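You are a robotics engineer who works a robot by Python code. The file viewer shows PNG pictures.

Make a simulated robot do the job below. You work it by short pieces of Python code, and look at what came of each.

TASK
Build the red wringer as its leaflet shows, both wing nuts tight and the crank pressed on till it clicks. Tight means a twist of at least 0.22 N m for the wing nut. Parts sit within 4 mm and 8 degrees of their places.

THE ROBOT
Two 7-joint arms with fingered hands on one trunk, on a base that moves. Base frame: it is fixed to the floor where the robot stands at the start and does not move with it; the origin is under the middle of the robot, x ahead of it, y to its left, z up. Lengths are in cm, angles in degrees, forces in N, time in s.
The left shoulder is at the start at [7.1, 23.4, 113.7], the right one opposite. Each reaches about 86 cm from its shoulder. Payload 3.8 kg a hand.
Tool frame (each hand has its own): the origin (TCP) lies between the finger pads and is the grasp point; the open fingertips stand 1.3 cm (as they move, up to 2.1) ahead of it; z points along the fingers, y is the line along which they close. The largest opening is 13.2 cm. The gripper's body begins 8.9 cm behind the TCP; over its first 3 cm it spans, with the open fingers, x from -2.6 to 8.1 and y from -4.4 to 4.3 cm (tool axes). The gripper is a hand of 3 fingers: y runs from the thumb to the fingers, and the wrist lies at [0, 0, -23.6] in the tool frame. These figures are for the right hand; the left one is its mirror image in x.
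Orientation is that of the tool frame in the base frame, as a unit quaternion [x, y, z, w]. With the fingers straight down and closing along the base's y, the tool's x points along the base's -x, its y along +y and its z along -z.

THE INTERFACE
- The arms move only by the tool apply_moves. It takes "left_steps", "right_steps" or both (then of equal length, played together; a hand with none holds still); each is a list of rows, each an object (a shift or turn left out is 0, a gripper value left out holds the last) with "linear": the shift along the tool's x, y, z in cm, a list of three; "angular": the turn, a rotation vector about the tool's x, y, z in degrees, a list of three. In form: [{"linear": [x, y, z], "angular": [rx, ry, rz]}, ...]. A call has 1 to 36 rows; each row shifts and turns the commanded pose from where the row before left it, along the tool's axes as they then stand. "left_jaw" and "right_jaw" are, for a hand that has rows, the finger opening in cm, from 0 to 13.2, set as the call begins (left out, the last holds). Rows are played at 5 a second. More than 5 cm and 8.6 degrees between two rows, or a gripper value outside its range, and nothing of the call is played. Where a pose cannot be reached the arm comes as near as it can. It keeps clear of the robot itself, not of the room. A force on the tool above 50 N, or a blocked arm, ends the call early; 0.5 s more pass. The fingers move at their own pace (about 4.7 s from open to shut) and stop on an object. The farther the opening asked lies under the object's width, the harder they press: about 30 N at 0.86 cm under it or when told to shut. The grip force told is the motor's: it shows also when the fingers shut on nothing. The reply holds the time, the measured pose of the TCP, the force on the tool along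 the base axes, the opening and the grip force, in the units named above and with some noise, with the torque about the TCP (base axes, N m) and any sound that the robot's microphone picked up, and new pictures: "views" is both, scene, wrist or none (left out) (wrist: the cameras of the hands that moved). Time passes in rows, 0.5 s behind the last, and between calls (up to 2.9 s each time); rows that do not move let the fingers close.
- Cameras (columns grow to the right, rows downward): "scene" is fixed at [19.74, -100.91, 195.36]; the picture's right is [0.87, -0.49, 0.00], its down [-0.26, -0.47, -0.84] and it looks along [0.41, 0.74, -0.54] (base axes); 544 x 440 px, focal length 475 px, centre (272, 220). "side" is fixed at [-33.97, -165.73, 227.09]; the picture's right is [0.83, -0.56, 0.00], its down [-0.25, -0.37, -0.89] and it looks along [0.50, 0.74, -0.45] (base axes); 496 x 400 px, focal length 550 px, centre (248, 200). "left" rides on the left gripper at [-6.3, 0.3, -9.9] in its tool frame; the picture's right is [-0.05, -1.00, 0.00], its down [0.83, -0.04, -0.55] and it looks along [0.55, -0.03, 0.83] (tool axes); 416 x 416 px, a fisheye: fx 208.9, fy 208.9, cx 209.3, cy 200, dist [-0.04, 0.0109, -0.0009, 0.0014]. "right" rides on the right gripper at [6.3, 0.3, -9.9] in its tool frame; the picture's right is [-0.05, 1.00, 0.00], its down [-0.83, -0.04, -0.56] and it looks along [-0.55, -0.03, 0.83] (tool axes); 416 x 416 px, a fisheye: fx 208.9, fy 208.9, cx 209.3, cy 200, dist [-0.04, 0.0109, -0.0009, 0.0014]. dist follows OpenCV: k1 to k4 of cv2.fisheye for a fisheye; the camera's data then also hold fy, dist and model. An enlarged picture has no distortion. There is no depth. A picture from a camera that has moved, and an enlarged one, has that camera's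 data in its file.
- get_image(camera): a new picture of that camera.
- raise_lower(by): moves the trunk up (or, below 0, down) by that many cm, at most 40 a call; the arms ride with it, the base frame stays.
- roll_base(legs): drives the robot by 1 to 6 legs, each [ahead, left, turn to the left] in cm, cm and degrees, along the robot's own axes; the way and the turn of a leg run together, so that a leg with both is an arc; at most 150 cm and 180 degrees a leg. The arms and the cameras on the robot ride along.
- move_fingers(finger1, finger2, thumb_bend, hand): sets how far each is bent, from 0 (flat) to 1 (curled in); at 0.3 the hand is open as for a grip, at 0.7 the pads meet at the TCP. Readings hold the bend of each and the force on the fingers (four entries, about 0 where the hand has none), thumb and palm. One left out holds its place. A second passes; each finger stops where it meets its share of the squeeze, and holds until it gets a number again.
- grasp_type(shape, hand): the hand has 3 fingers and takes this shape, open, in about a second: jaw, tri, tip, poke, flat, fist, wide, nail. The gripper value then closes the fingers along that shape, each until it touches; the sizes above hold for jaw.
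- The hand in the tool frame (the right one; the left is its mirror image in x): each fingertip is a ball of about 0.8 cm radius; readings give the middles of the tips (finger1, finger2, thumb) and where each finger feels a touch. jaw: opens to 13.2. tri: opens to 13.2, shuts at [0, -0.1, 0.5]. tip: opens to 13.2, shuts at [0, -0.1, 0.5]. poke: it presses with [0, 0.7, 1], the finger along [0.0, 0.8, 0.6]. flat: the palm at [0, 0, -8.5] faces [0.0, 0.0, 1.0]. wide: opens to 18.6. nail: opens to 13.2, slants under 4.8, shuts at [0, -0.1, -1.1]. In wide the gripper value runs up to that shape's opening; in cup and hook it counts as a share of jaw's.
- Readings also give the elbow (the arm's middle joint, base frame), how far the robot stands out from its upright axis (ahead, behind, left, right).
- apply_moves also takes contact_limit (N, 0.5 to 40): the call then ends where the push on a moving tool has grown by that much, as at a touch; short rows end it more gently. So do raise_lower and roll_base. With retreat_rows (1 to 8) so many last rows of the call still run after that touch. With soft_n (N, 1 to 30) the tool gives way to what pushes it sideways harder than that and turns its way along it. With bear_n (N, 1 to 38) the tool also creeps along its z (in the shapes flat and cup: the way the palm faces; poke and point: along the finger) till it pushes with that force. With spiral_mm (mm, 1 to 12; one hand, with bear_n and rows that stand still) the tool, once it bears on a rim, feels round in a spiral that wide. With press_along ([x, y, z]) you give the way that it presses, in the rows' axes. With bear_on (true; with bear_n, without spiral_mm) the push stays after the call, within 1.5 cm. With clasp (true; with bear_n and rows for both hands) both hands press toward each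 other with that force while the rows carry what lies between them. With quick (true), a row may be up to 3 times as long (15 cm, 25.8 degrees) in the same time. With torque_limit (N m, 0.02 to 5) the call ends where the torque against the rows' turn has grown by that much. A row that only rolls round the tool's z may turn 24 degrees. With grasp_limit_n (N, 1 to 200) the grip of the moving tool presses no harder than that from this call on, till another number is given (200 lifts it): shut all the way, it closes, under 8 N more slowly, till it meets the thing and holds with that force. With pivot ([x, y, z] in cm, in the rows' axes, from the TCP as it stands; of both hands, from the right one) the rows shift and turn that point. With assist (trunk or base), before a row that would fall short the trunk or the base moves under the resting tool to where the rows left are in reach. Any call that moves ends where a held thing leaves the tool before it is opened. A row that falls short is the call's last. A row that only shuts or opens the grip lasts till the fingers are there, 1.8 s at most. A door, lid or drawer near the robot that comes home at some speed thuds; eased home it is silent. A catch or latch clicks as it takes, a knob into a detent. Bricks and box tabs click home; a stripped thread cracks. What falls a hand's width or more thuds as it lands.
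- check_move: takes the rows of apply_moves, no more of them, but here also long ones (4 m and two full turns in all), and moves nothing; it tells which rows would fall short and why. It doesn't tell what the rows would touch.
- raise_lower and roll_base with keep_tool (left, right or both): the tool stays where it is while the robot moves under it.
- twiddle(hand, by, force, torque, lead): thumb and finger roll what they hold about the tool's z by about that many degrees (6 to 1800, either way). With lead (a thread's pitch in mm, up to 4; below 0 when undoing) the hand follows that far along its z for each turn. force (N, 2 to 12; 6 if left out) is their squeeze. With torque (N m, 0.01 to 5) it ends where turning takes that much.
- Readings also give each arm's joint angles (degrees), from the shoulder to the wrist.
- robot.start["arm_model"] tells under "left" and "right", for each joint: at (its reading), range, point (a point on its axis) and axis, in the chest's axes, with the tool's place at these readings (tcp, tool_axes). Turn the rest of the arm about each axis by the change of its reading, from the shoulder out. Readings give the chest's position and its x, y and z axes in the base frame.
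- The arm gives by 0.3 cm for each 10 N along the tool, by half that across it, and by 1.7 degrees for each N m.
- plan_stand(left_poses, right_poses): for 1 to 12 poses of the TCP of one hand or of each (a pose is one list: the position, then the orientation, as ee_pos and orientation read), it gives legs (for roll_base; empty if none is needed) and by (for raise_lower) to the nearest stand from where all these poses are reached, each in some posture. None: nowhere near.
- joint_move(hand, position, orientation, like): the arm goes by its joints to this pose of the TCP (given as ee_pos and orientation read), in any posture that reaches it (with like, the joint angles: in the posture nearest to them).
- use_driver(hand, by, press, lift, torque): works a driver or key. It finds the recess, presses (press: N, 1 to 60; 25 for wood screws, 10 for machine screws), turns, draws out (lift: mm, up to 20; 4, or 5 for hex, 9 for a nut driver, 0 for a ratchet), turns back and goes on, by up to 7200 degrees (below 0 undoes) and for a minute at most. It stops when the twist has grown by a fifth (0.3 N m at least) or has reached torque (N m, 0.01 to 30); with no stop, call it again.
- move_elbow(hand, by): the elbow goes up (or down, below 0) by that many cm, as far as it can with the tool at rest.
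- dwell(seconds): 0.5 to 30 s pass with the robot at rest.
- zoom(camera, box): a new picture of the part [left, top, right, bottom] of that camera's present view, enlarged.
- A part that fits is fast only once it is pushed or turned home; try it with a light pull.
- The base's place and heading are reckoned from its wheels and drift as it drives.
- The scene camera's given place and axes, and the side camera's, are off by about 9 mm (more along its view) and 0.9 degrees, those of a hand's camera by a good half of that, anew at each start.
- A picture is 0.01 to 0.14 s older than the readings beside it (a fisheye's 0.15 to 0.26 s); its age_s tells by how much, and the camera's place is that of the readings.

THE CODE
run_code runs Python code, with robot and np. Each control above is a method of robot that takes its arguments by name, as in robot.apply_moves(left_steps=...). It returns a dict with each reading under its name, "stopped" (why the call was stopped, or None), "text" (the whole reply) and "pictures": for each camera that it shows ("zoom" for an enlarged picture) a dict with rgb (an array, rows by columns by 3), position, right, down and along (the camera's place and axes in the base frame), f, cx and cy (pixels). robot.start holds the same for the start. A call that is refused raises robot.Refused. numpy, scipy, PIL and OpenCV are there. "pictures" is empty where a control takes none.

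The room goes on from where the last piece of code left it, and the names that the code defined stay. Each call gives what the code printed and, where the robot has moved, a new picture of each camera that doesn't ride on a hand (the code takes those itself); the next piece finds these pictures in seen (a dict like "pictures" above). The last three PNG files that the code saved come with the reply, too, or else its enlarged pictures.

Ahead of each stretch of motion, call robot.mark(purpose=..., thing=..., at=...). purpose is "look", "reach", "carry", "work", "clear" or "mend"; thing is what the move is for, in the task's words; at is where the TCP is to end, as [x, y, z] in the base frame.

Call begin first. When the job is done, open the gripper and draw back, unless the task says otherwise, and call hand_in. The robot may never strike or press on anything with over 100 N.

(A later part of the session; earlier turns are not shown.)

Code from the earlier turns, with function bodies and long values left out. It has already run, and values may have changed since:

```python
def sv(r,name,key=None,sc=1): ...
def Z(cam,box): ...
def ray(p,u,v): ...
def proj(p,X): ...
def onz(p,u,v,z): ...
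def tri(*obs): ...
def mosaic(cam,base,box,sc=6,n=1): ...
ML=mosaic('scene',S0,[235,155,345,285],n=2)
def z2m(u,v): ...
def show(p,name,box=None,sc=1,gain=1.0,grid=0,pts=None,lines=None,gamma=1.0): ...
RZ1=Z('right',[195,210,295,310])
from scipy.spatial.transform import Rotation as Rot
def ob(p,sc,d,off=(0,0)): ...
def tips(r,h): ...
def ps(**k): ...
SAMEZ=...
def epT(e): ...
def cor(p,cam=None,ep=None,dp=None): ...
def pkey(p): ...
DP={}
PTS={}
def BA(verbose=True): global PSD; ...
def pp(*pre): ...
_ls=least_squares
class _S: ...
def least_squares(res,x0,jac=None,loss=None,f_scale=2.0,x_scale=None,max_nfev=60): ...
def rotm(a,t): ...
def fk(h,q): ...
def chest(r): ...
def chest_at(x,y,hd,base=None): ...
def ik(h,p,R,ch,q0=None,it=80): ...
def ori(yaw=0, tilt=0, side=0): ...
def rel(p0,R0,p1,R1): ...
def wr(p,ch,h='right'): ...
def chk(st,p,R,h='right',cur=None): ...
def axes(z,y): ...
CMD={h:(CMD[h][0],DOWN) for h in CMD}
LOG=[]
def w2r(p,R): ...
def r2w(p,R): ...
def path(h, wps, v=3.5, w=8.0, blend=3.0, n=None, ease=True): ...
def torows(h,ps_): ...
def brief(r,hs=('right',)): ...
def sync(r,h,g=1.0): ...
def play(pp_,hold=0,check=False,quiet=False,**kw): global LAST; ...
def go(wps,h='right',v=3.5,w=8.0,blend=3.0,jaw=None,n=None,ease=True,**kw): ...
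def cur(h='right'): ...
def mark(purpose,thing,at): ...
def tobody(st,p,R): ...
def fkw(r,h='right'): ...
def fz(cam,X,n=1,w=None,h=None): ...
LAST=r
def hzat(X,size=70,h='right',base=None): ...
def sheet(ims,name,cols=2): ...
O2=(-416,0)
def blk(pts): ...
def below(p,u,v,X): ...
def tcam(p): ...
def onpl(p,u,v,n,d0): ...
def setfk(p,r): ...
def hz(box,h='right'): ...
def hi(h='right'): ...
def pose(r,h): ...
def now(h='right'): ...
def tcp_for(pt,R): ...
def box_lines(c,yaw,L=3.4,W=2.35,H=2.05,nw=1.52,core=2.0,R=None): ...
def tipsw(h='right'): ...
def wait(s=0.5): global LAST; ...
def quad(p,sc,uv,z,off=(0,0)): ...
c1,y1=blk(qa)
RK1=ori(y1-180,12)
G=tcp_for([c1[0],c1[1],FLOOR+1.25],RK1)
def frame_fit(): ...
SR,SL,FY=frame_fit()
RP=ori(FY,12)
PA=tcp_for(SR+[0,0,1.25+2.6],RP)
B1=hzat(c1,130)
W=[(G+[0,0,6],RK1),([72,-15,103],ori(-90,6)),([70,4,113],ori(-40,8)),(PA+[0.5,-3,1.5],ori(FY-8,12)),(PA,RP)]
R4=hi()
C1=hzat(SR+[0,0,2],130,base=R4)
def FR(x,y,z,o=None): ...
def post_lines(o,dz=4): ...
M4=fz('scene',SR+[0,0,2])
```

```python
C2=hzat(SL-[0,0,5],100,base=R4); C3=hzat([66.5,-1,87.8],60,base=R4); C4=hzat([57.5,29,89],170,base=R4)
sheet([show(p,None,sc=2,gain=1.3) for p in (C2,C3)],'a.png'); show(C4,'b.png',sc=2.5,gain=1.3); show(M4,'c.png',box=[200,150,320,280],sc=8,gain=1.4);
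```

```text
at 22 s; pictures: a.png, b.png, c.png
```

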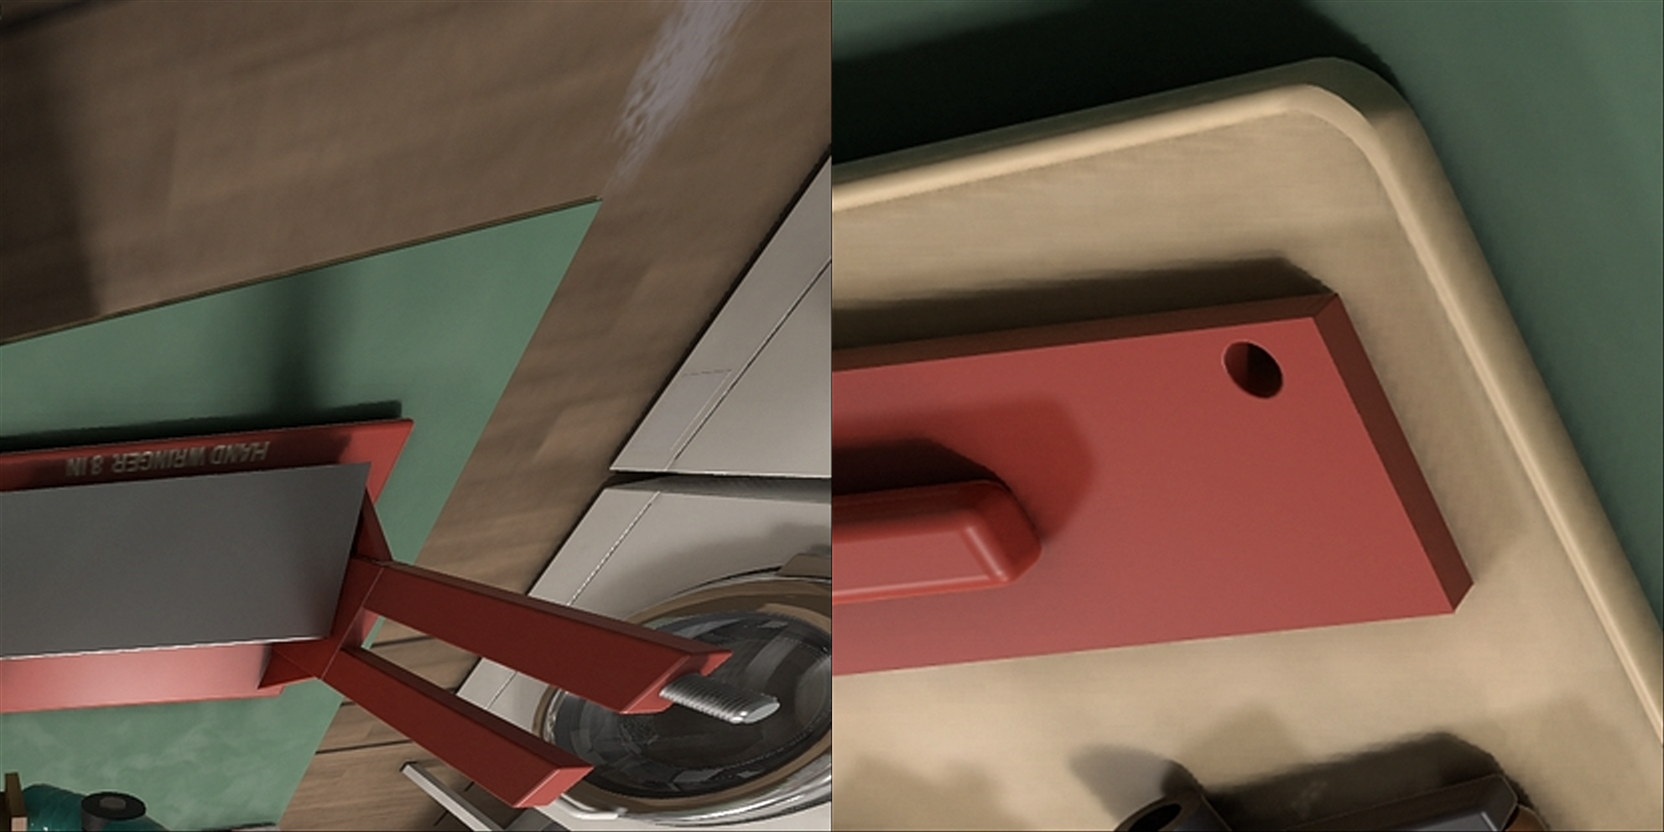

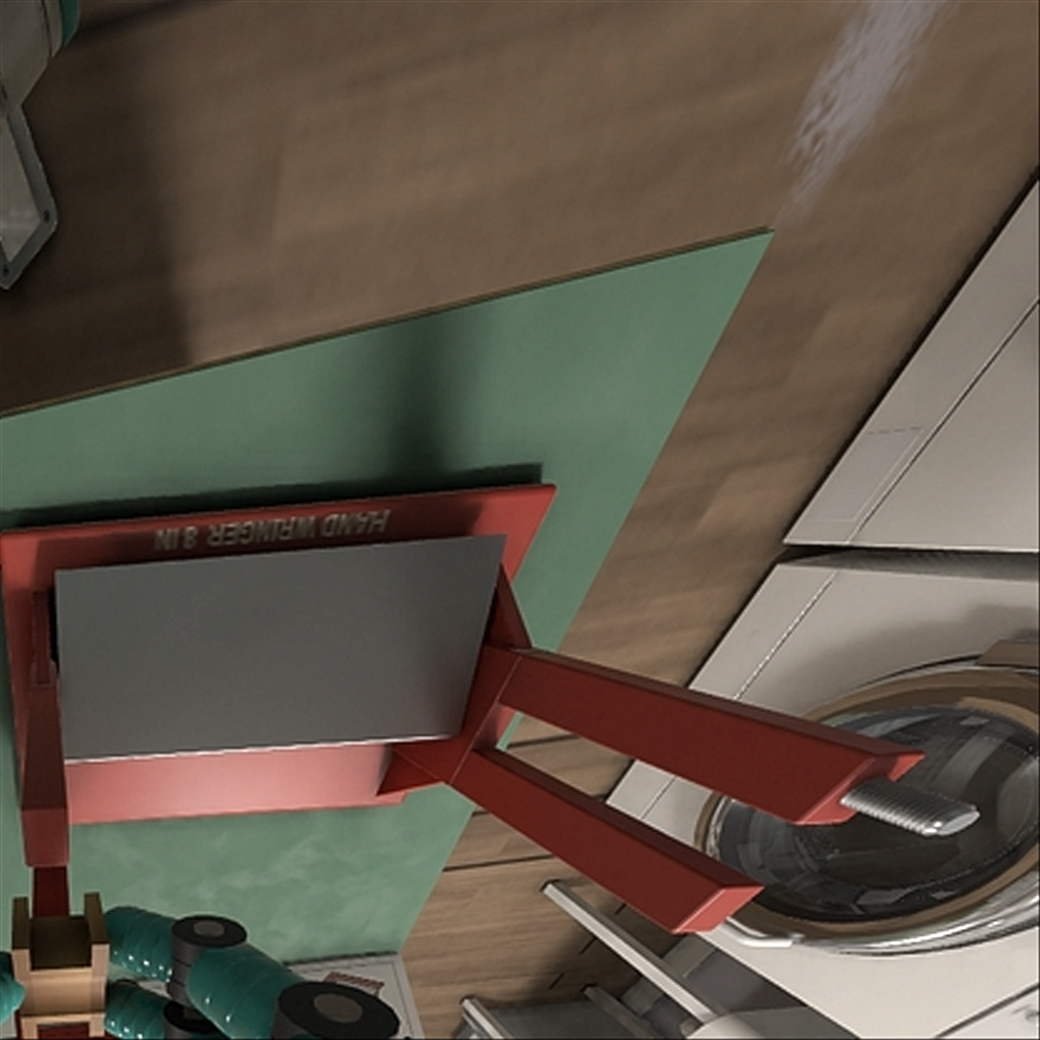

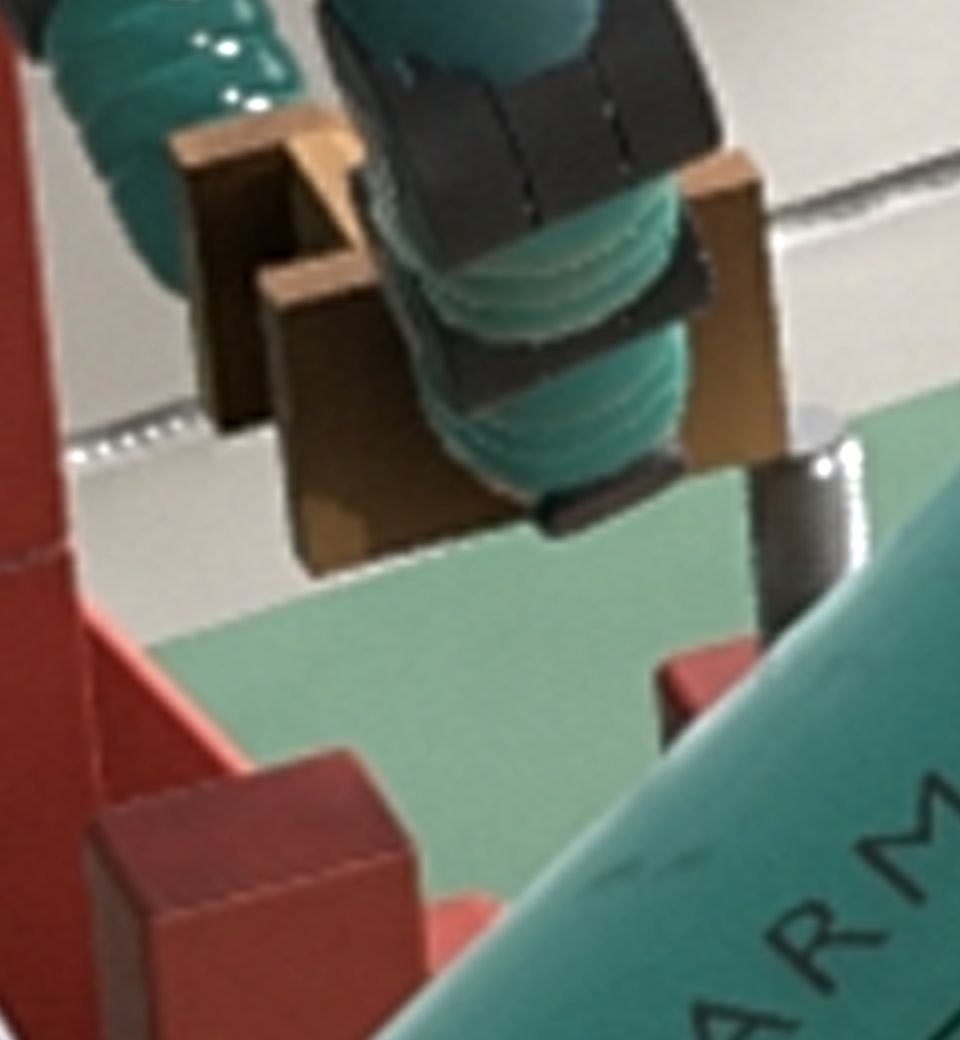

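```python
ob(C4,2.5,dict(tc1=(774,231),pl1=(505,534),pl4=(55,571),pl2=(459,736),sL1=(520,655),sL2=(450,783),pL1a=(872,754),pL1b=(795,824),pL1c=(926,751),pL2a=(725,888),pL2b=(675,934),pL2c=(767,886),st1=(950,819),wa2=(782,545),wa3=(777,565)))
ob(C3,2,dict(b1=(1313,318),b2=(1453,611),h1=(1253,369)),O2)
ob(C1,2.5,dict(pR1a=(406,179),pR1b=(425,368),pR1c=(559,170),pR1d=(564,360)))
ob(M4,8,dict(pR1a=(150,920),pR1b=(416,850),pR1c=(86,815),pR1d=(350,745)),(200,150))
SAMEZ[7]+=['pR1c','pR1d']
BA(); pp('pR','pL','st'); print({k[1]:v.round(2) for k,v in DP.items()})
def fitpose(obs,p0,R0,prior=None,verbose=True):
    # obs: (picture(corrected), scale, offset, [(model point, u, v)])
    def res(x):
        R=Rot.from_rotvec(np.radians(x[3:]))*R0; o=[]
        for C,sc,off,L in obs:
            X=p0+x[:3]+R.apply([l[0] for l in L]); uv=np.array([l[1:] for l in L])/sc+off
            s=np.hypot(0.7,C['f']*0.015/np.linalg.norm(p0-C['position'])); o.append(((proj(C,X)-uv)/s).ravel())
        o.append(x/np.array(prior if prior is not None else [3,3,3,10,10,10]))
        return np.concatenate(o)
    s=_ls(res,np.zeros(6),method='lm')
    if verbose: print('fit rms',np.sqrt(np.mean(s.fun[:-6]**2)).round(2),'max',abs(s.fun[:-6]).max().round(1),'sd',np.sqrt(np.diag(np.linalg.inv(s.jac.T@s.jac))).round(2))
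    return p0+s.x[:3],Rot.from_rotvec(np.radians(s.x[3:]))*R0
def RZ(a): return Rot.from_euler('z',a,degrees=True)
def frame_model():
    # corners in frame axes (origin: right slot centre at post top): parameters xi,xo,half thickness,span
    def M(q):
        xi,xo,t,S=q
        return dict(pR1a=(-xo,-t),pR1b=(-xi,-t),pR1c=(-xo,t),pR1d=(-xi,t),pR2a=(xi,-t),pR2b=(xo,-t),pL1a=(-xo,S-t),pL1b=(-xi,S-t),pL1c=(-xo,S+t),pL1d=(-xi,S+t),pL2a=(xi,S-t),pL2b=(xo,S-t),pL2c=(xi,S+t),st1=(-(xi+xo)/2,S),st2=((xi+xo)/2,0),sL1=(-xo,S-t),sL2=(xo,S-t),sR1=(-xo,-t),sR2=(xo,-t))
    def res(x): return np.concatenate([(x[:2]+RZ(x[2]).apply([*v,0])[:2]-PTS[k][:2]) for k,v in M(x[3:]).items() if k in PTS])
    s=_ls(res,[63.5,17.9,-4,1.08,3,.7,23]); print('frame',s.x.round(2),'rms',np.sqrt(np.mean(s.fun**2)).round(3))
    z=np.mean([PTS[k][2] for k in SAMEZ[7] if k in PTS]); a=np.array([*s.x[:2],z]); return a,a+RZ(s.x[2]).apply([0,s.x[6],0]),s.x[2]
SR,SL,FY=frame_model(); print(SR,SL,FY)
hl,hw,HB=1.7,1.175,2.05
bo=[(cor(C1),2.5,(0,0),[((-hl,-hw,HB),379,629),((-hl,hw,HB),689,611),((hl,-hw,HB),415,916),((hl,hw,HB),674,902),((-hl,-hw,0),383,463),((-hl,hw,0),657,445)]),
 (cor(M4),8,(200,150),[((-hl,-hw,HB),274,307),((-hl,hw,HB),169,134),((hl,-hw,HB),762,178),((-hl,-hw,0),313,580),((hl,-hw,0),790,450)])]
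for o in (bo,bo[:1]):
    pb,Rb=fitpose(o,SR+[0,0,2.6],RZ(FY)); print(RZ(-FY).apply(pb-SR).round(2),np.degrees((RZ(-FY)*Rb).as_rotvec()).round(1))
```

```text
cost 86.4 673 351
  res k1a ('right', np.float64(29.05)) [ 1.9 -0. ]
scene [-0.14  0.05 -1.65 -0.59 -0.09  0.74] [0.17 0.16 0.19 0.06 0.07 0.06]
side [ 0.16  0.15  0.35  0.49 -0.21  0.24] [0.26 0.23 0.31 0.06 0.07 0.06]
left [ 0.23  0.05  0.63  0.91 -0.77 -0.02] [0.15 0.17 0.16 0.25 0.17 0.16]
right [-0.19  0.09 -0.66  0.12 -0.58  0.21] [0.06 0.06 0.07 0.07 0.07 0.08]
ep 1 [-0.04  0.86  0.59] [0.08 0.09 0.09]
pL1a [ 62.03  40.17 106.86] [0.1  0.14 0.08]
pL1b [ 63.95  40.1  106.88] [0.11 0.15 0.08]
pL1c [ 62.11  41.51 106.87] [0.1  0.16 0.08]
pL2a [ 66.15  39.99 106.88] [0.11 0.15 0.08]
pL2b [ 68.03  39.9  106.89] [0.11 0.15 0.08]
pL2c [ 66.25  41.3  106.87] [0.11 0.16 0.08]
pR1a [ 60.44  17.32 106.88] [0.08 0.11 0.08]
pR1b [ 62.34  17.19 106.88] [0.08 0.11 0.08]
pR1c [ 60.54  18.69 106.88] [0.08 0.11 0.08]
pR1d [ 62.44  18.56 106.88] [0.08 0.11 0.08]
pR2a [ 64.53  17.01 106.87] [0.09 0.13 0.08]
pR2b [ 66.42  16.9  106.88] [0.09 0.12 0.08]
st1 [ 63.17  41.14 108.68] [0.14 0.3  0.17]
st2 [ 65.65  17.95 108.69] [0.13 0.25 0.17]
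{np.float64(48.37): array([-0.01, -0.01, -0.01,  0.02, -0.02, -0.01]), np.float64(29.05): array([ 0.02, -0.  ,  0.05,  0.04, -0.11, -0.01]), np.float64(74.61): array([ 0.01,  0.03, -0.04,  0.01, -0.02, -0.  ]), np.float64(76.34): array([-0.  , -0.01,  0.02,  0.01, -0.03, -0.02]), np.float64(55.28): array([-0.01, -0.  , -0.02, -0.1 ,  0.06, -0.  ])}
frame [63.5  17.83 -3.97  1.1   3.    0.69 22.97] rms 0.078
[ 63.49797987  17.83024295 106.87541169] [ 65.08708954  40.74230836 106.87541169] -3.967503658876917
fit rms 1.24 max 2.5 sd [0.02 0.01 0.02 0.43 0.34 0.3 ]
[-0.05  0.17  2.64] [-1.6  0.2 -0.6]
fit rms 1.37 max 1.9 sd [0.04 0.02 0.04 0.46 0.43 0.32]
[-0.1   0.17  2.68] [-1.5  0.4 -0.6]
at 22 s; pictures: none, as the robot has not moved
```

```python
def toolw(pic=None):
    p,R=now()
    d=DP.get(pkey(pic)) if pic is not None else None
    if d is not None:
        Rd=Rot.from_rotvec(np.radians(d[3:])); c=cor(pic,dp={})['position']; p=c+d[:3]+Rd.apply(p-c); R=Rd*R
    return p,R
def inhand(pb,Rb,pic=None):
    global HELD,BIAS
    p,R=toolw(pic); HELD=(R.inv().apply(pb-p),R.inv()*Rb); BIAS=p-now()[0]; print('held',HELD[0].round(2),'bias',BIAS.round(2))
def tool_for(po,Ro,comp=1.0):
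    R=Ro*HELD[1].inv(); p=np.array(po,float)-R.apply(HELD[0])-BIAS
    a,A=now(); c,C=cur()
    return p-comp*(a-c),Rot.from_rotvec(-comp*(A*C.inv()).as_rotvec())*R
def held(o=None):
    p,R=now(); po=p+BIAS+R.apply(HELD[0]); Ro=R*HELD[1]
    if o is not None: print('held rel',RZ(-FY).apply(po-o).round(2),np.degrees((RZ(-FY)*Ro).as_rotvec()).round(1))
    return po,Ro
pb,Rb=fitpose(bo,SR+[0,0,2.6],RZ(FY),prior=[3,3,3,.7,.7,.7]); inhand(pb,Rb,C1)
r=go([tool_for(SR+[0,0,2.2],RZ(FY)),tool_for(SR+[0,0,0.35],RZ(FY))],v=0.7,blend=0.3); held(SR)
C5=hzat(SR+[0,0,1],110); M5=fz('scene',SR+[0,0,2]); po,Ro=held()
BL=box_lines(po+Ro.apply([0,0,HB]),0,R=Ro)
sheet([show(cor(C5),None,sc=2,lines=post_lines(SR)[:4]+BL[:12],gain=1.4),show(C5,None,sc=2,gain=1.5)],'a.png'); show(M5,'b.png',box=[200,170,320,280],sc=7,gain=1.4);
```

```text
fit rms 1.26 max 2.5 sd [0.02 0.01 0.02 0.36 0.31 0.27]
held [0.24 0.06 1.59] bias [-0.02 -0.02 -0.02]
t 23.4 right pos [ 63.22  17.85 108.79] err [-0.18  0.12  0.04] [-0.2  0.   0.1] F [-0.5, -0.2, 0.4] T [-0.01, -0.02, -0.03] w 1.96 gf 15.2 ff [6.5, 6.5, 0.1, 0.0, 13.3, 0.0]
   q [131.8, 52.9, -72.5, 113.0, 108.4, -98.1, 27.5] tips [[1.17, 1.83, 0.55], [-1.2, 1.86, 0.51], [0.03, -1.62, 0.27]] chest [26.16, 7.36, 112.41]
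   extra {'right_touch': [[1.18, 1.27, 0.47], [-1.15, 1.28, 0.45], [0.0, -1.03, 0.37]], "right joints allow a turn about the tool's z of": [150.0, -200.0], 'stops so far': 1}
held rel [-0.2   0.07  0.28] [-0.3  0.3  0.2]
at 23 s; pictures: scene, side, a.png, b.png
```

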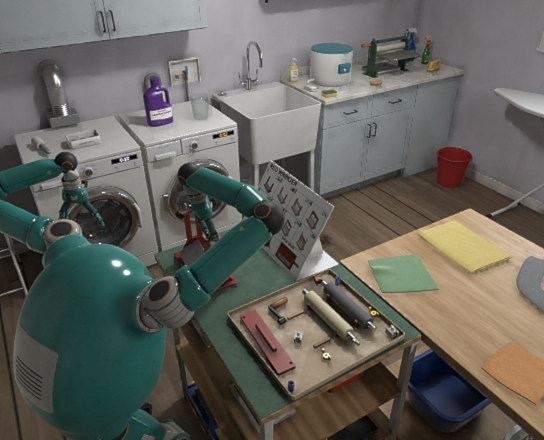

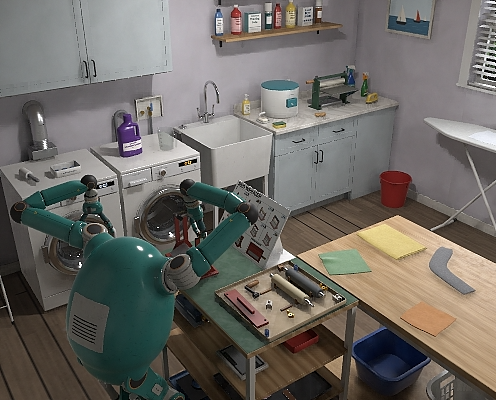

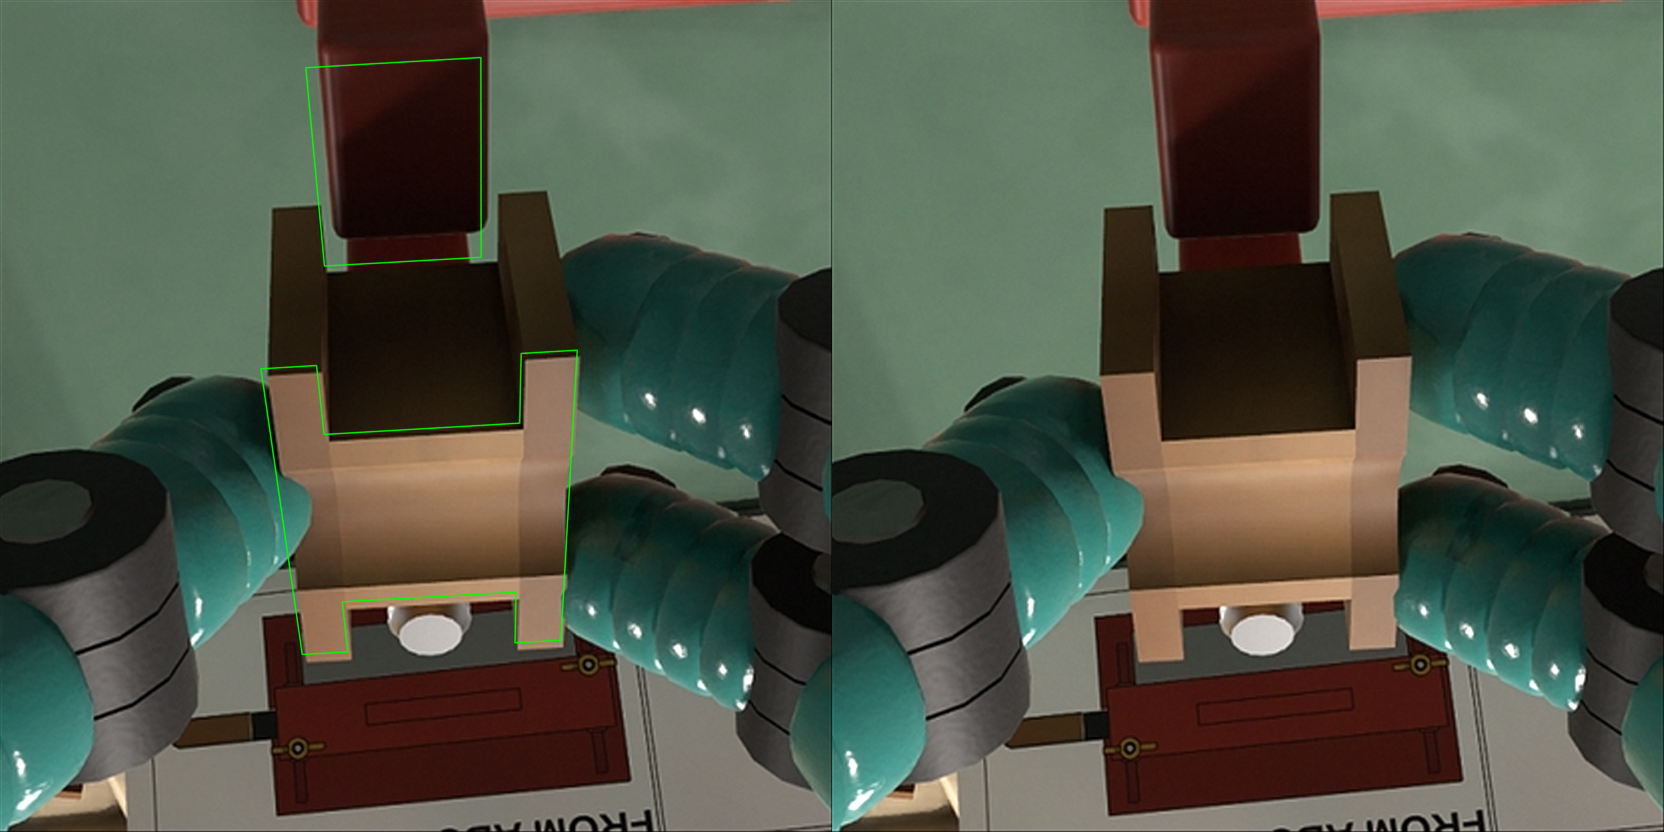

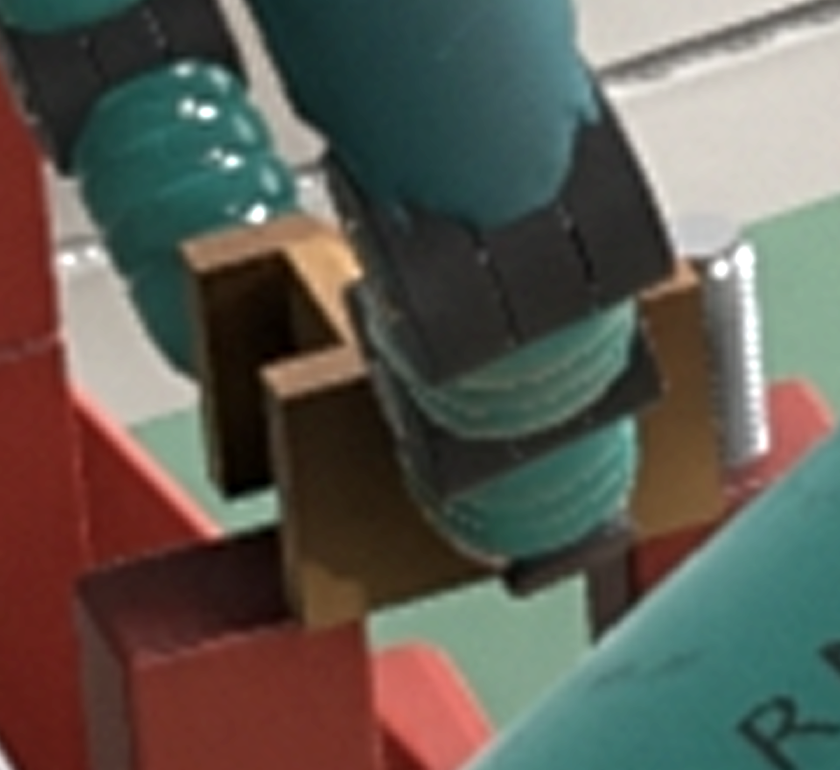

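```python
print(LAST['chest axes'],LOG[-2]['chest axes'],LAST['robot x, y, heading'],LAST['right_ee_pos'],pose(LAST,'right')[0],C5['rep']-C5['position'],M5['age_s'],C5['age_s'],LAST['trunk travel left (down, up)'])
o=[(cor(M5),7,(200,170),[((-hl,-hw,HB),276,402),((-hl,hw,HB),181,243),((hl,-hw,HB),700,284),((-hl,-hw,0),307,637),((hl,-hw,0),725,521)])]
p2,R2_=fitpose(o,po,Ro,prior=[3,.05,3,.3,.3,.3]); print(RZ(-FY).apply(p2-SR).round(2))
# frame as seen in the hand picture
o=[(cor(C5),2,(0,0),[((-3,-.69,0),317,42),((-3,.69,0),487,32),((-1.1,-.69,0),334,241),((-1.1,.69,0),488,232),((2.05,0,1.9),431,635)])]
p3,R3_=fitpose(o,SR,RZ(FY),prior=[3,3,3,.1,.1,.1]); print('frame shift',RZ(-FY).apply(p3-SR).round(2),'block rel',RZ(-FY).apply(po-BIAS-p3).round(2))
```

```text
[[0.8601, 0.368, -0.3532], [-0.3934, 0.9194, 0.0], [0.3247, 0.1389, 0.9356]] [[0.8594, 0.3677, -0.3553], [-0.3934, 0.9194, 0.0], [0.3266, 0.1397, 0.9348]] [24.16, 6.59, 23.2] [63.39, 17.08, 108.81] [ 63.33019437  17.06293567 108.79201177] [ 0.09778581 -0.01805374 -0.06755496] 0.1 0.218 [-42.0, 6.1]
fit rms 1.22 max 2.2 sd [0.03 0.05 0.04 0.29 0.27 0.28]
[-0.03  0.07  0.22]
fit rms 0.72 max 1.4 sd [0.03 0.01 0.05 0.1  0.1  0.09]
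frame shift [-0.24  0.09  0.01] block rel [0.05 0.   0.3 ]
at 23 s; pictures: none, as the robot has not moved
```

```python
r=wait(0.5); held(SR); print(r['right_ee_pos'],pose(r,'right')[0],CMD['right'][0])
C5=hzat(SR+[0,0,1],110); po,Ro=held(); BL=box_lines(po+Ro.apply([0,0,HB]),0,R=Ro)
show(cor(C5),'a.png',sc=2,lines=post_lines(SR)[:4]+BL[:12],gain=1.4);
```

```text
t 23.9 right pos [ 63.22  17.85 108.8 ] err [-0.18  0.12  0.04] [-0.2  0.   0.1] F [-0.1, 0.1, -0.4] T [-0.02, 0.01, 0.02] w 1.96 gf 15.2 ff [6.6, 6.6, 0.0, 0.0, 13.3, 0.0]
   q [131.8, 52.9, -72.5, 113.0, 108.4, -98.1, 27.5] tips [[1.17, 1.83, 0.55], [-1.2, 1.86, 0.51], [0.03, -1.62, 0.27]] chest [26.16, 7.36, 112.41]
   extra {'left_mean force': [-0.26, -0.28, -0.41], 'right_mean force': [0.3, -0.06, -0.14], 'right_touch': [[1.19, 1.35, 0.54], [-1.17, 1.36, 0.54], [0.04, -1.03, 0.36]], 'stops so far': 1}
held rel [-0.2   0.07  0.29] [-0.3  0.3  0.2]
[63.38, 17.08, 108.81] [ 63.33019437  17.06293567 108.79569388] [ 63.5061439   16.94452269 108.75526041]
at 24 s; pictures: scene, side, a.png
```

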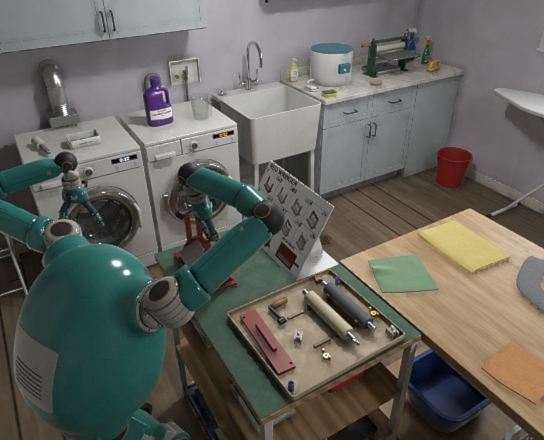

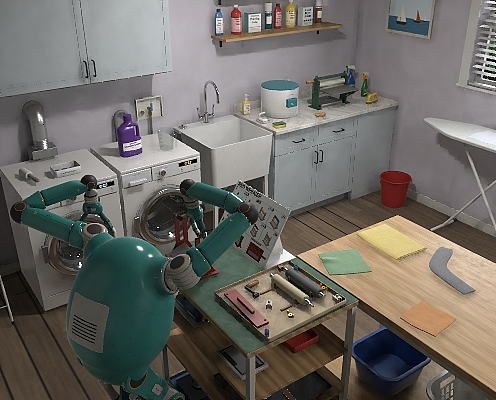

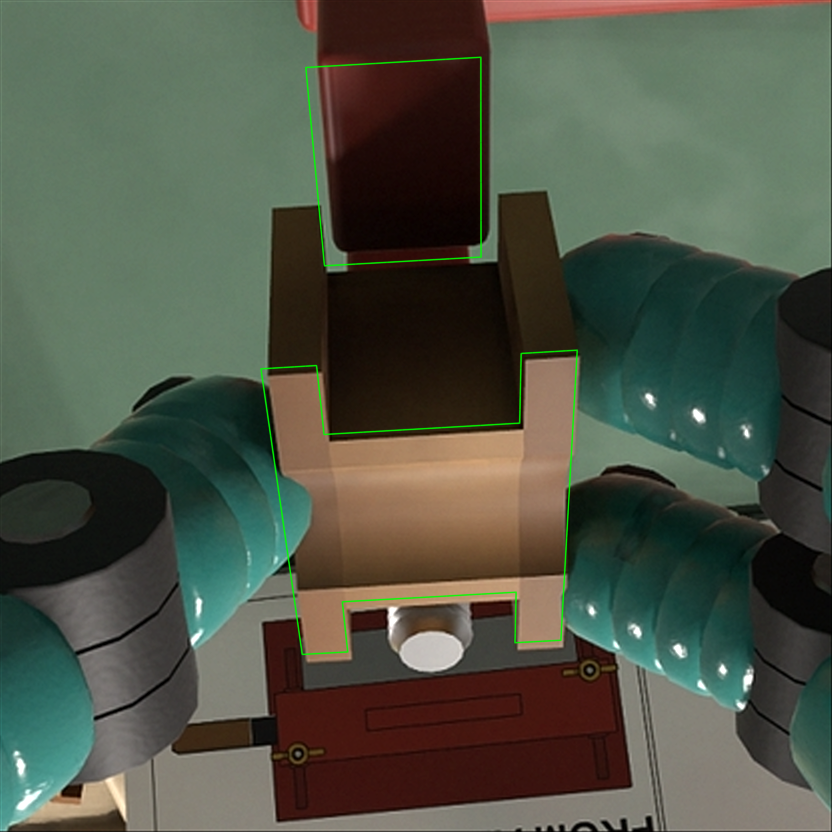

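```python
def dmove(d,**k):
    p,R=cur(); D=np.atleast_2d(np.array(d,float)); return go([(p+RZ(FY).apply(x),R) for x in D],**k)
r=dmove([[0.05,0,-0.1],[0.05,0,-1.6]],v=0.3,blend=0,contact_limit=4); held(SR);
```

```text
t 25.6 right pos [ 63.3   17.91 107.18] err [-0.14  0.18  0.02] [-0.2  0.1  0. ] F [-0.2, -0.1, -0.7] T [-0.01, 0.02, 0.0] w 1.97 gf 15.1 ff [7.3, 7.2, 0.0, 0.0, 14.5, 0.0]
   q [130.2, 52.7, -73.2, 114.4, 106.7, -96.8, 28.4] tips [[1.23, 1.81, 0.46], [-1.25, 1.79, 0.54], [0.03, -1.63, 0.43]] chest [26.16, 7.36, 112.41]
   extra {'right_touch': [[1.16, 1.32, 0.48], [-1.23, 1.31, 0.57], [0.03, -0.97, 0.44]], "right joints allow a turn about the tool's z of": [150.0, -200.0], 'stops so far': 1}
held rel [-0.12  0.13 -1.33] [-0.3  0.3  0.1]
at 26 s; pictures: scene, side
```

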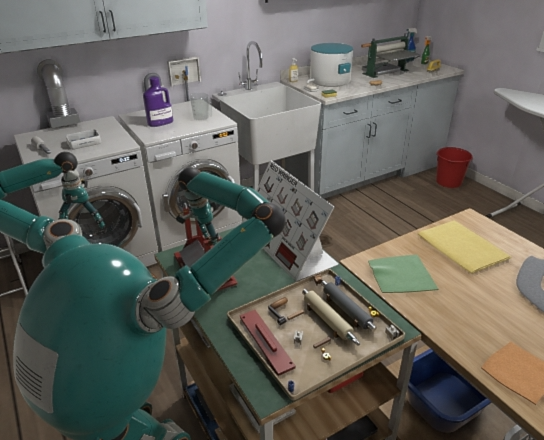

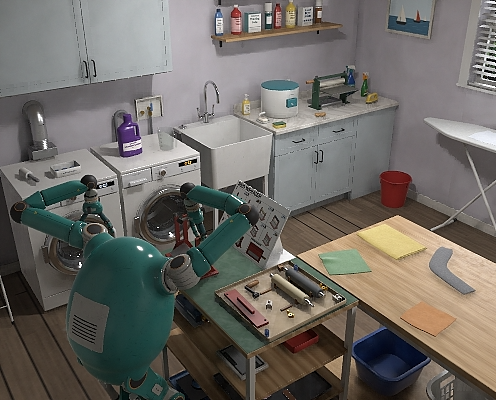

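```python
r=dmove([0,-0.04,-7.95],v=0.6,contact_limit=4); held(SR)
C5=hi(); M5=fz('scene',SR+[0,0,-2]); D5=fz('side',SR+[0,0,-2])
show(C5,'a.png',sc=2,gain=1.3); sheet([show(M5,None,sc=1.7,gain=1.3),show(D5,None,sc=1.7,gain=1.3)],'b.png')
```

```text
t 29.3 right pos [63.34 17.8  99.17] err [-0.1   0.11 -0.04] [-0.2  0.   0. ] F [-0.3, 0.4, -0.1] T [0.04, 0.01, 0.02] w 1.97 gf 15.0 ff [7.3, 7.2, 0.0, 0.0, 14.4, 0.0]
   q [122.4, 51.2, -77.5, 120.5, 97.1, -91.0, 33.2] tips [[1.23, 1.81, 0.46], [-1.25, 1.79, 0.54], [0.03, -1.63, 0.43]] chest [26.16, 7.36, 112.41]
   extra {'right_touch': [[1.21, 1.31, 0.55], [-1.2, 1.26, 0.42], [-0.07, -1.04, 0.39]], "right joints allow a turn about the tool's z of": [140.0, -200.0], 'stops so far': 1}
held rel [-0.08  0.02 -9.34] [-0.3  0.3  0.1]
at 29 s; pictures: scene, side, a.png, b.png
```

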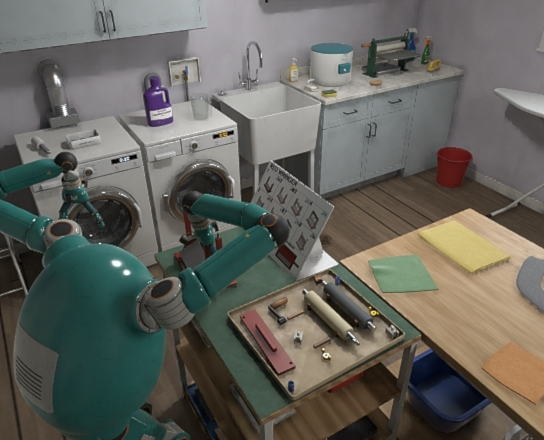

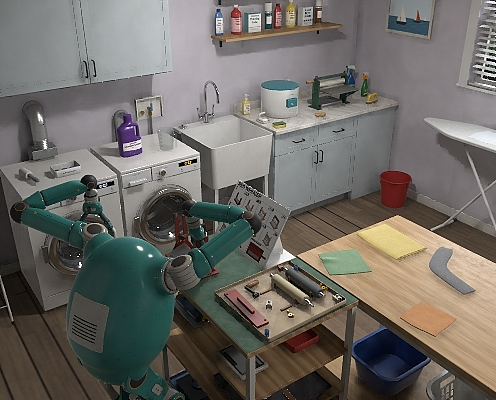

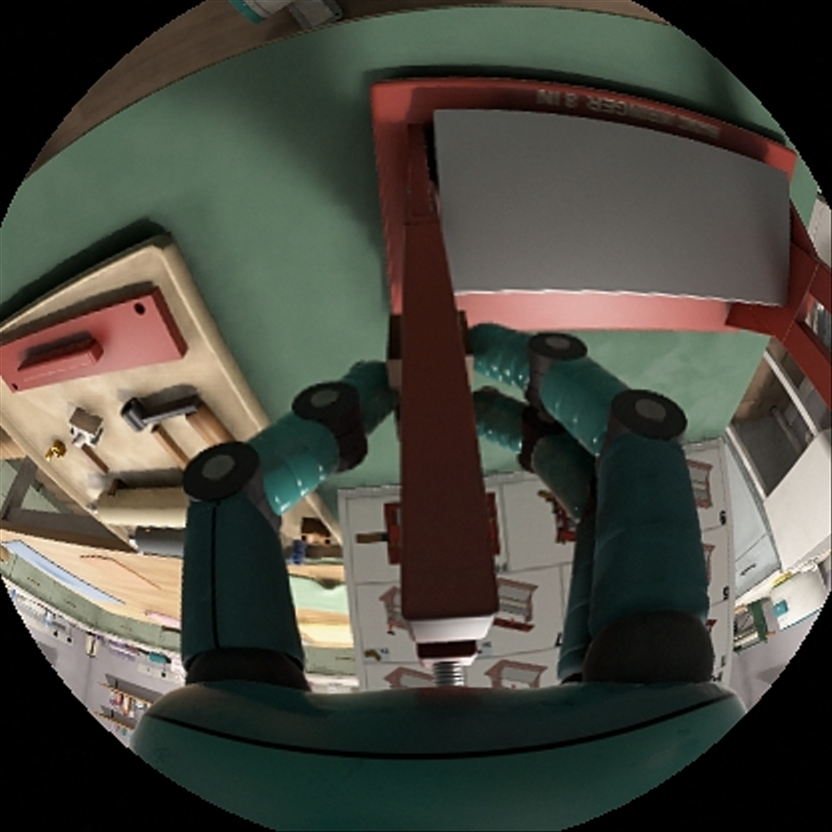

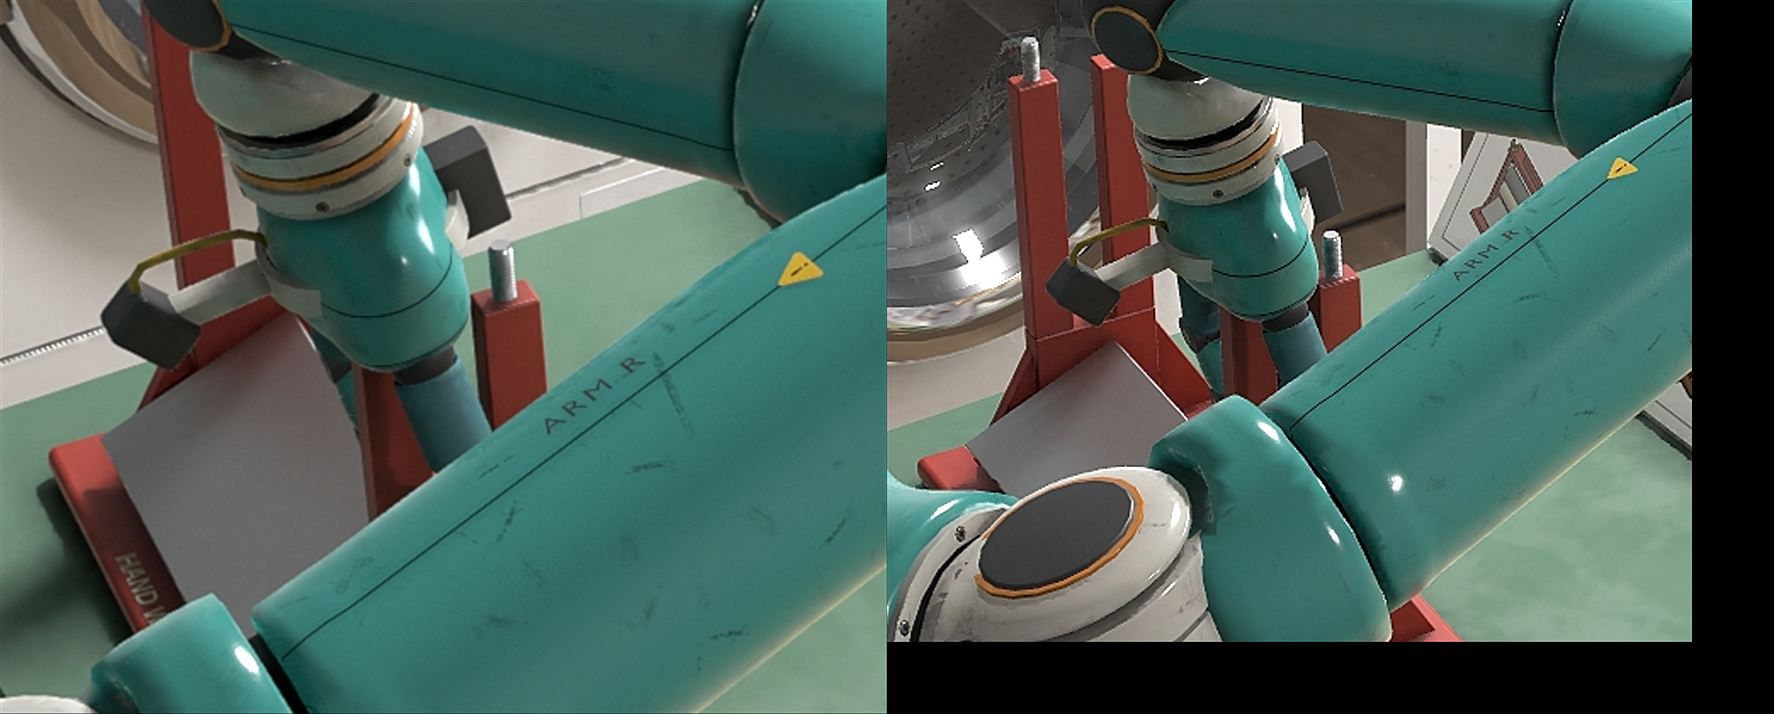

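```python
mark('clear','first brown bearing block',[66,8,113])
r=go([],jaw=3.3,hold=1)
C6=hi()
p,R=cur()
W=[(p+[-0.5,0,8],R),(p+[0,-0.5,13],R),([70,4,112],ori(-35,0)),([82,-14,104],ori(-100,-15))]
go(W,check=True,blend=2)
sheet([show(C5,None,box=[150,100,280,230],sc=6,gain=1.5),show(C6,None,box=[150,100,280,230],sc=6,gain=1.5)],'a.png')
a=onz(cor(RZ1),755/2.5,722/2.5,86.4); print(a)
for uv in ((835,1040),):
    o,d=ray(cor(RZ1),uv[0]/2.5,uv[1]/2.5); n=np.cross(a-o,d); print(onpl(cor(ML),595,312,n,n@o))
```

```text
t 30.5 right pos [63.34 17.8  99.17] err [-0.1   0.11 -0.03] [-0.2  0.   0. ] F [-0.4, -0.3, 0.2] T [0.01, -0.02, 0.01] w 3.3 gf 0.1 ff [0.0, 0.0, 0.1, 0.1, 0.1, 0.0]
   q [122.4, 51.2, -77.5, 120.5, 97.1, -91.0, 33.2] tips [[1.28, 2.38, 0.49], [-1.19, 2.34, 0.53], [0.02, -2.53, 0.4]] chest [26.16, 7.36, 112.41]
   extra {'left_mean force': [-0.18, -0.03, 0.18], 'right_mean force': [-0.14, 0.04, 0.07], "right joints allow a turn about the tool's z of": [140.0, -200.0], 'stops so far': 1}
{'right_steps': 18} every row is in reach
right fingertips at the last pose, as now bent (base frame): [[84.4, -14.1, 103.8], [83.9, -16.3, 103.2], [79.3, -14.3, 103.6]]
[88.94379194  6.63391367 86.4       ]
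[106.24108522  10.19272513 110.02646124]
at 31 s; pictures: scene, side, a.png
```

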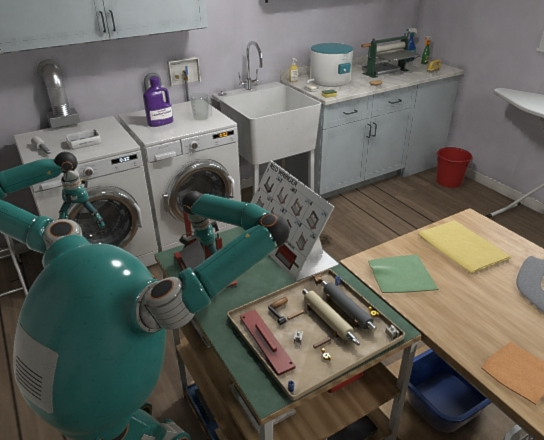

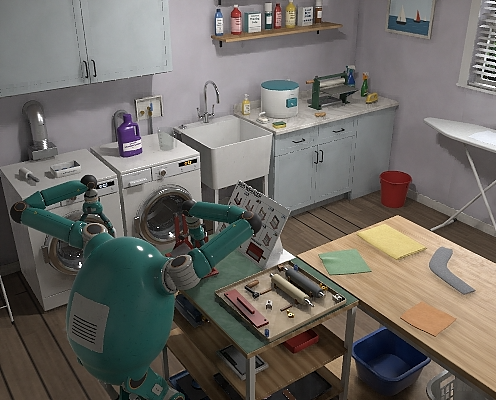

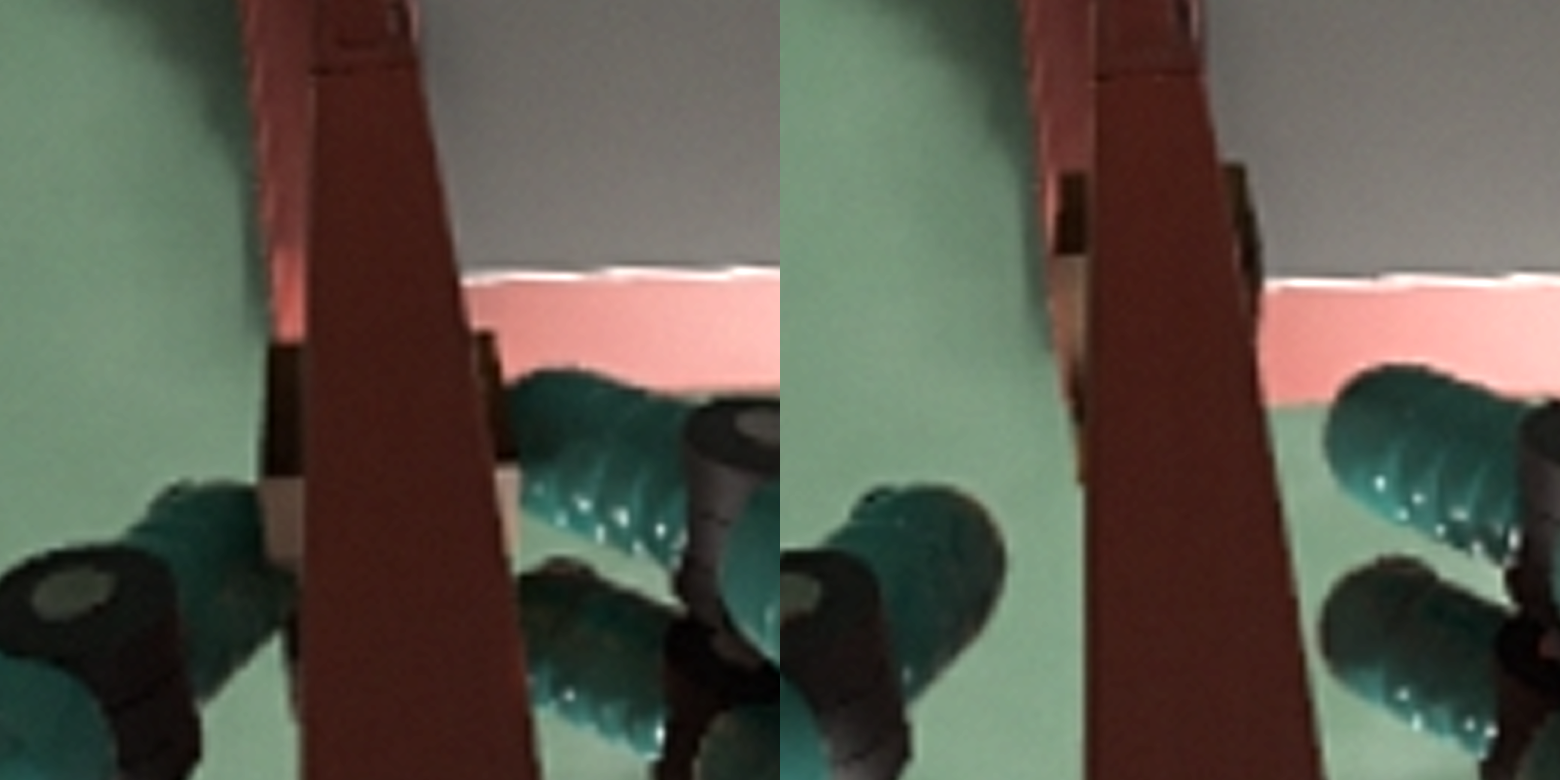

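```python
ZB=np.mean([PTS['k1'+x][2] for x in 'abcd']); FLOOR=ZB-2.05
c2=(PTS['k2b']+PTS['k2d'])/2; d=PTS['k2a']-PTS['k2d']; y2=np.degrees(np.arctan2(d[1],d[0])); print(c2,y2,FLOOR)
RK2=ori(y2-180,-22); G=tcp_for([c2[0],c2[1],FLOOR+1.32],RK2)
p,R=cur()
r=go([(p+[-0.5,0,8],R),(p+[0,-0.5,12.5],R)],quiet=True)
mark('reach','second brown bearing block',G)
W=[([70,6,112],ori(-30,2)),([86,-3,104],ori(-90,-16)),(G+[-0.7,-2,7],RK2)]
go(W,check=True,blend=6)
r=go(W,blend=6,hold=1)
R5=hi(); E1=hzat(c2,110,base=R5); M6=fz('scene',SR+[0,3,-8])
show(R5,'a.png',sc=2.2); show(cor(E1),'b.png',sc=2.5,gain=1.2); show(cor(M6),'c.png',sc=2,lines=post_lines(SR)+box_lines(FR(0,0,-13.15+2.05),FY)[:12],gain=1.3);
```

```text
[95.35654821  2.24338721 88.73702603] 70.81399512151896 86.68540925816116
{'right_steps': 17} every row is in reach
right fingertips at the last pose, as now bent (base frame): [[97.3, -0.5, 95.3], [96.5, -2.6, 94.4], [92.3, 0.0, 95.0]]
t 36.0 right pos [94.65  0.14 95.2 ] err [-0.    0.07 -0.21] [-0.  -0.   0.1] F [-0.2, 0.5, 0.2] T [0.0, -0.01, 0.03] w 3.32 gf 0.0 ff [0.0, 0.0, 0.0, 0.0, 0.1, 0.1]
   q [104.5, 80.1, -83.5, 77.3, 113.2, -66.1, 59.9] tips [[1.28, 2.38, 0.49], [-1.19, 2.34, 0.53], [0.02, -2.53, 0.4]] chest [26.24, 7.3, 112.18]
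   extra {"right joints allow a turn about the tool's z of": [110.0, -230.0], 'stops so far': 1}
at 36 s; pictures: scene, side, a.png, b.png, c.png
```

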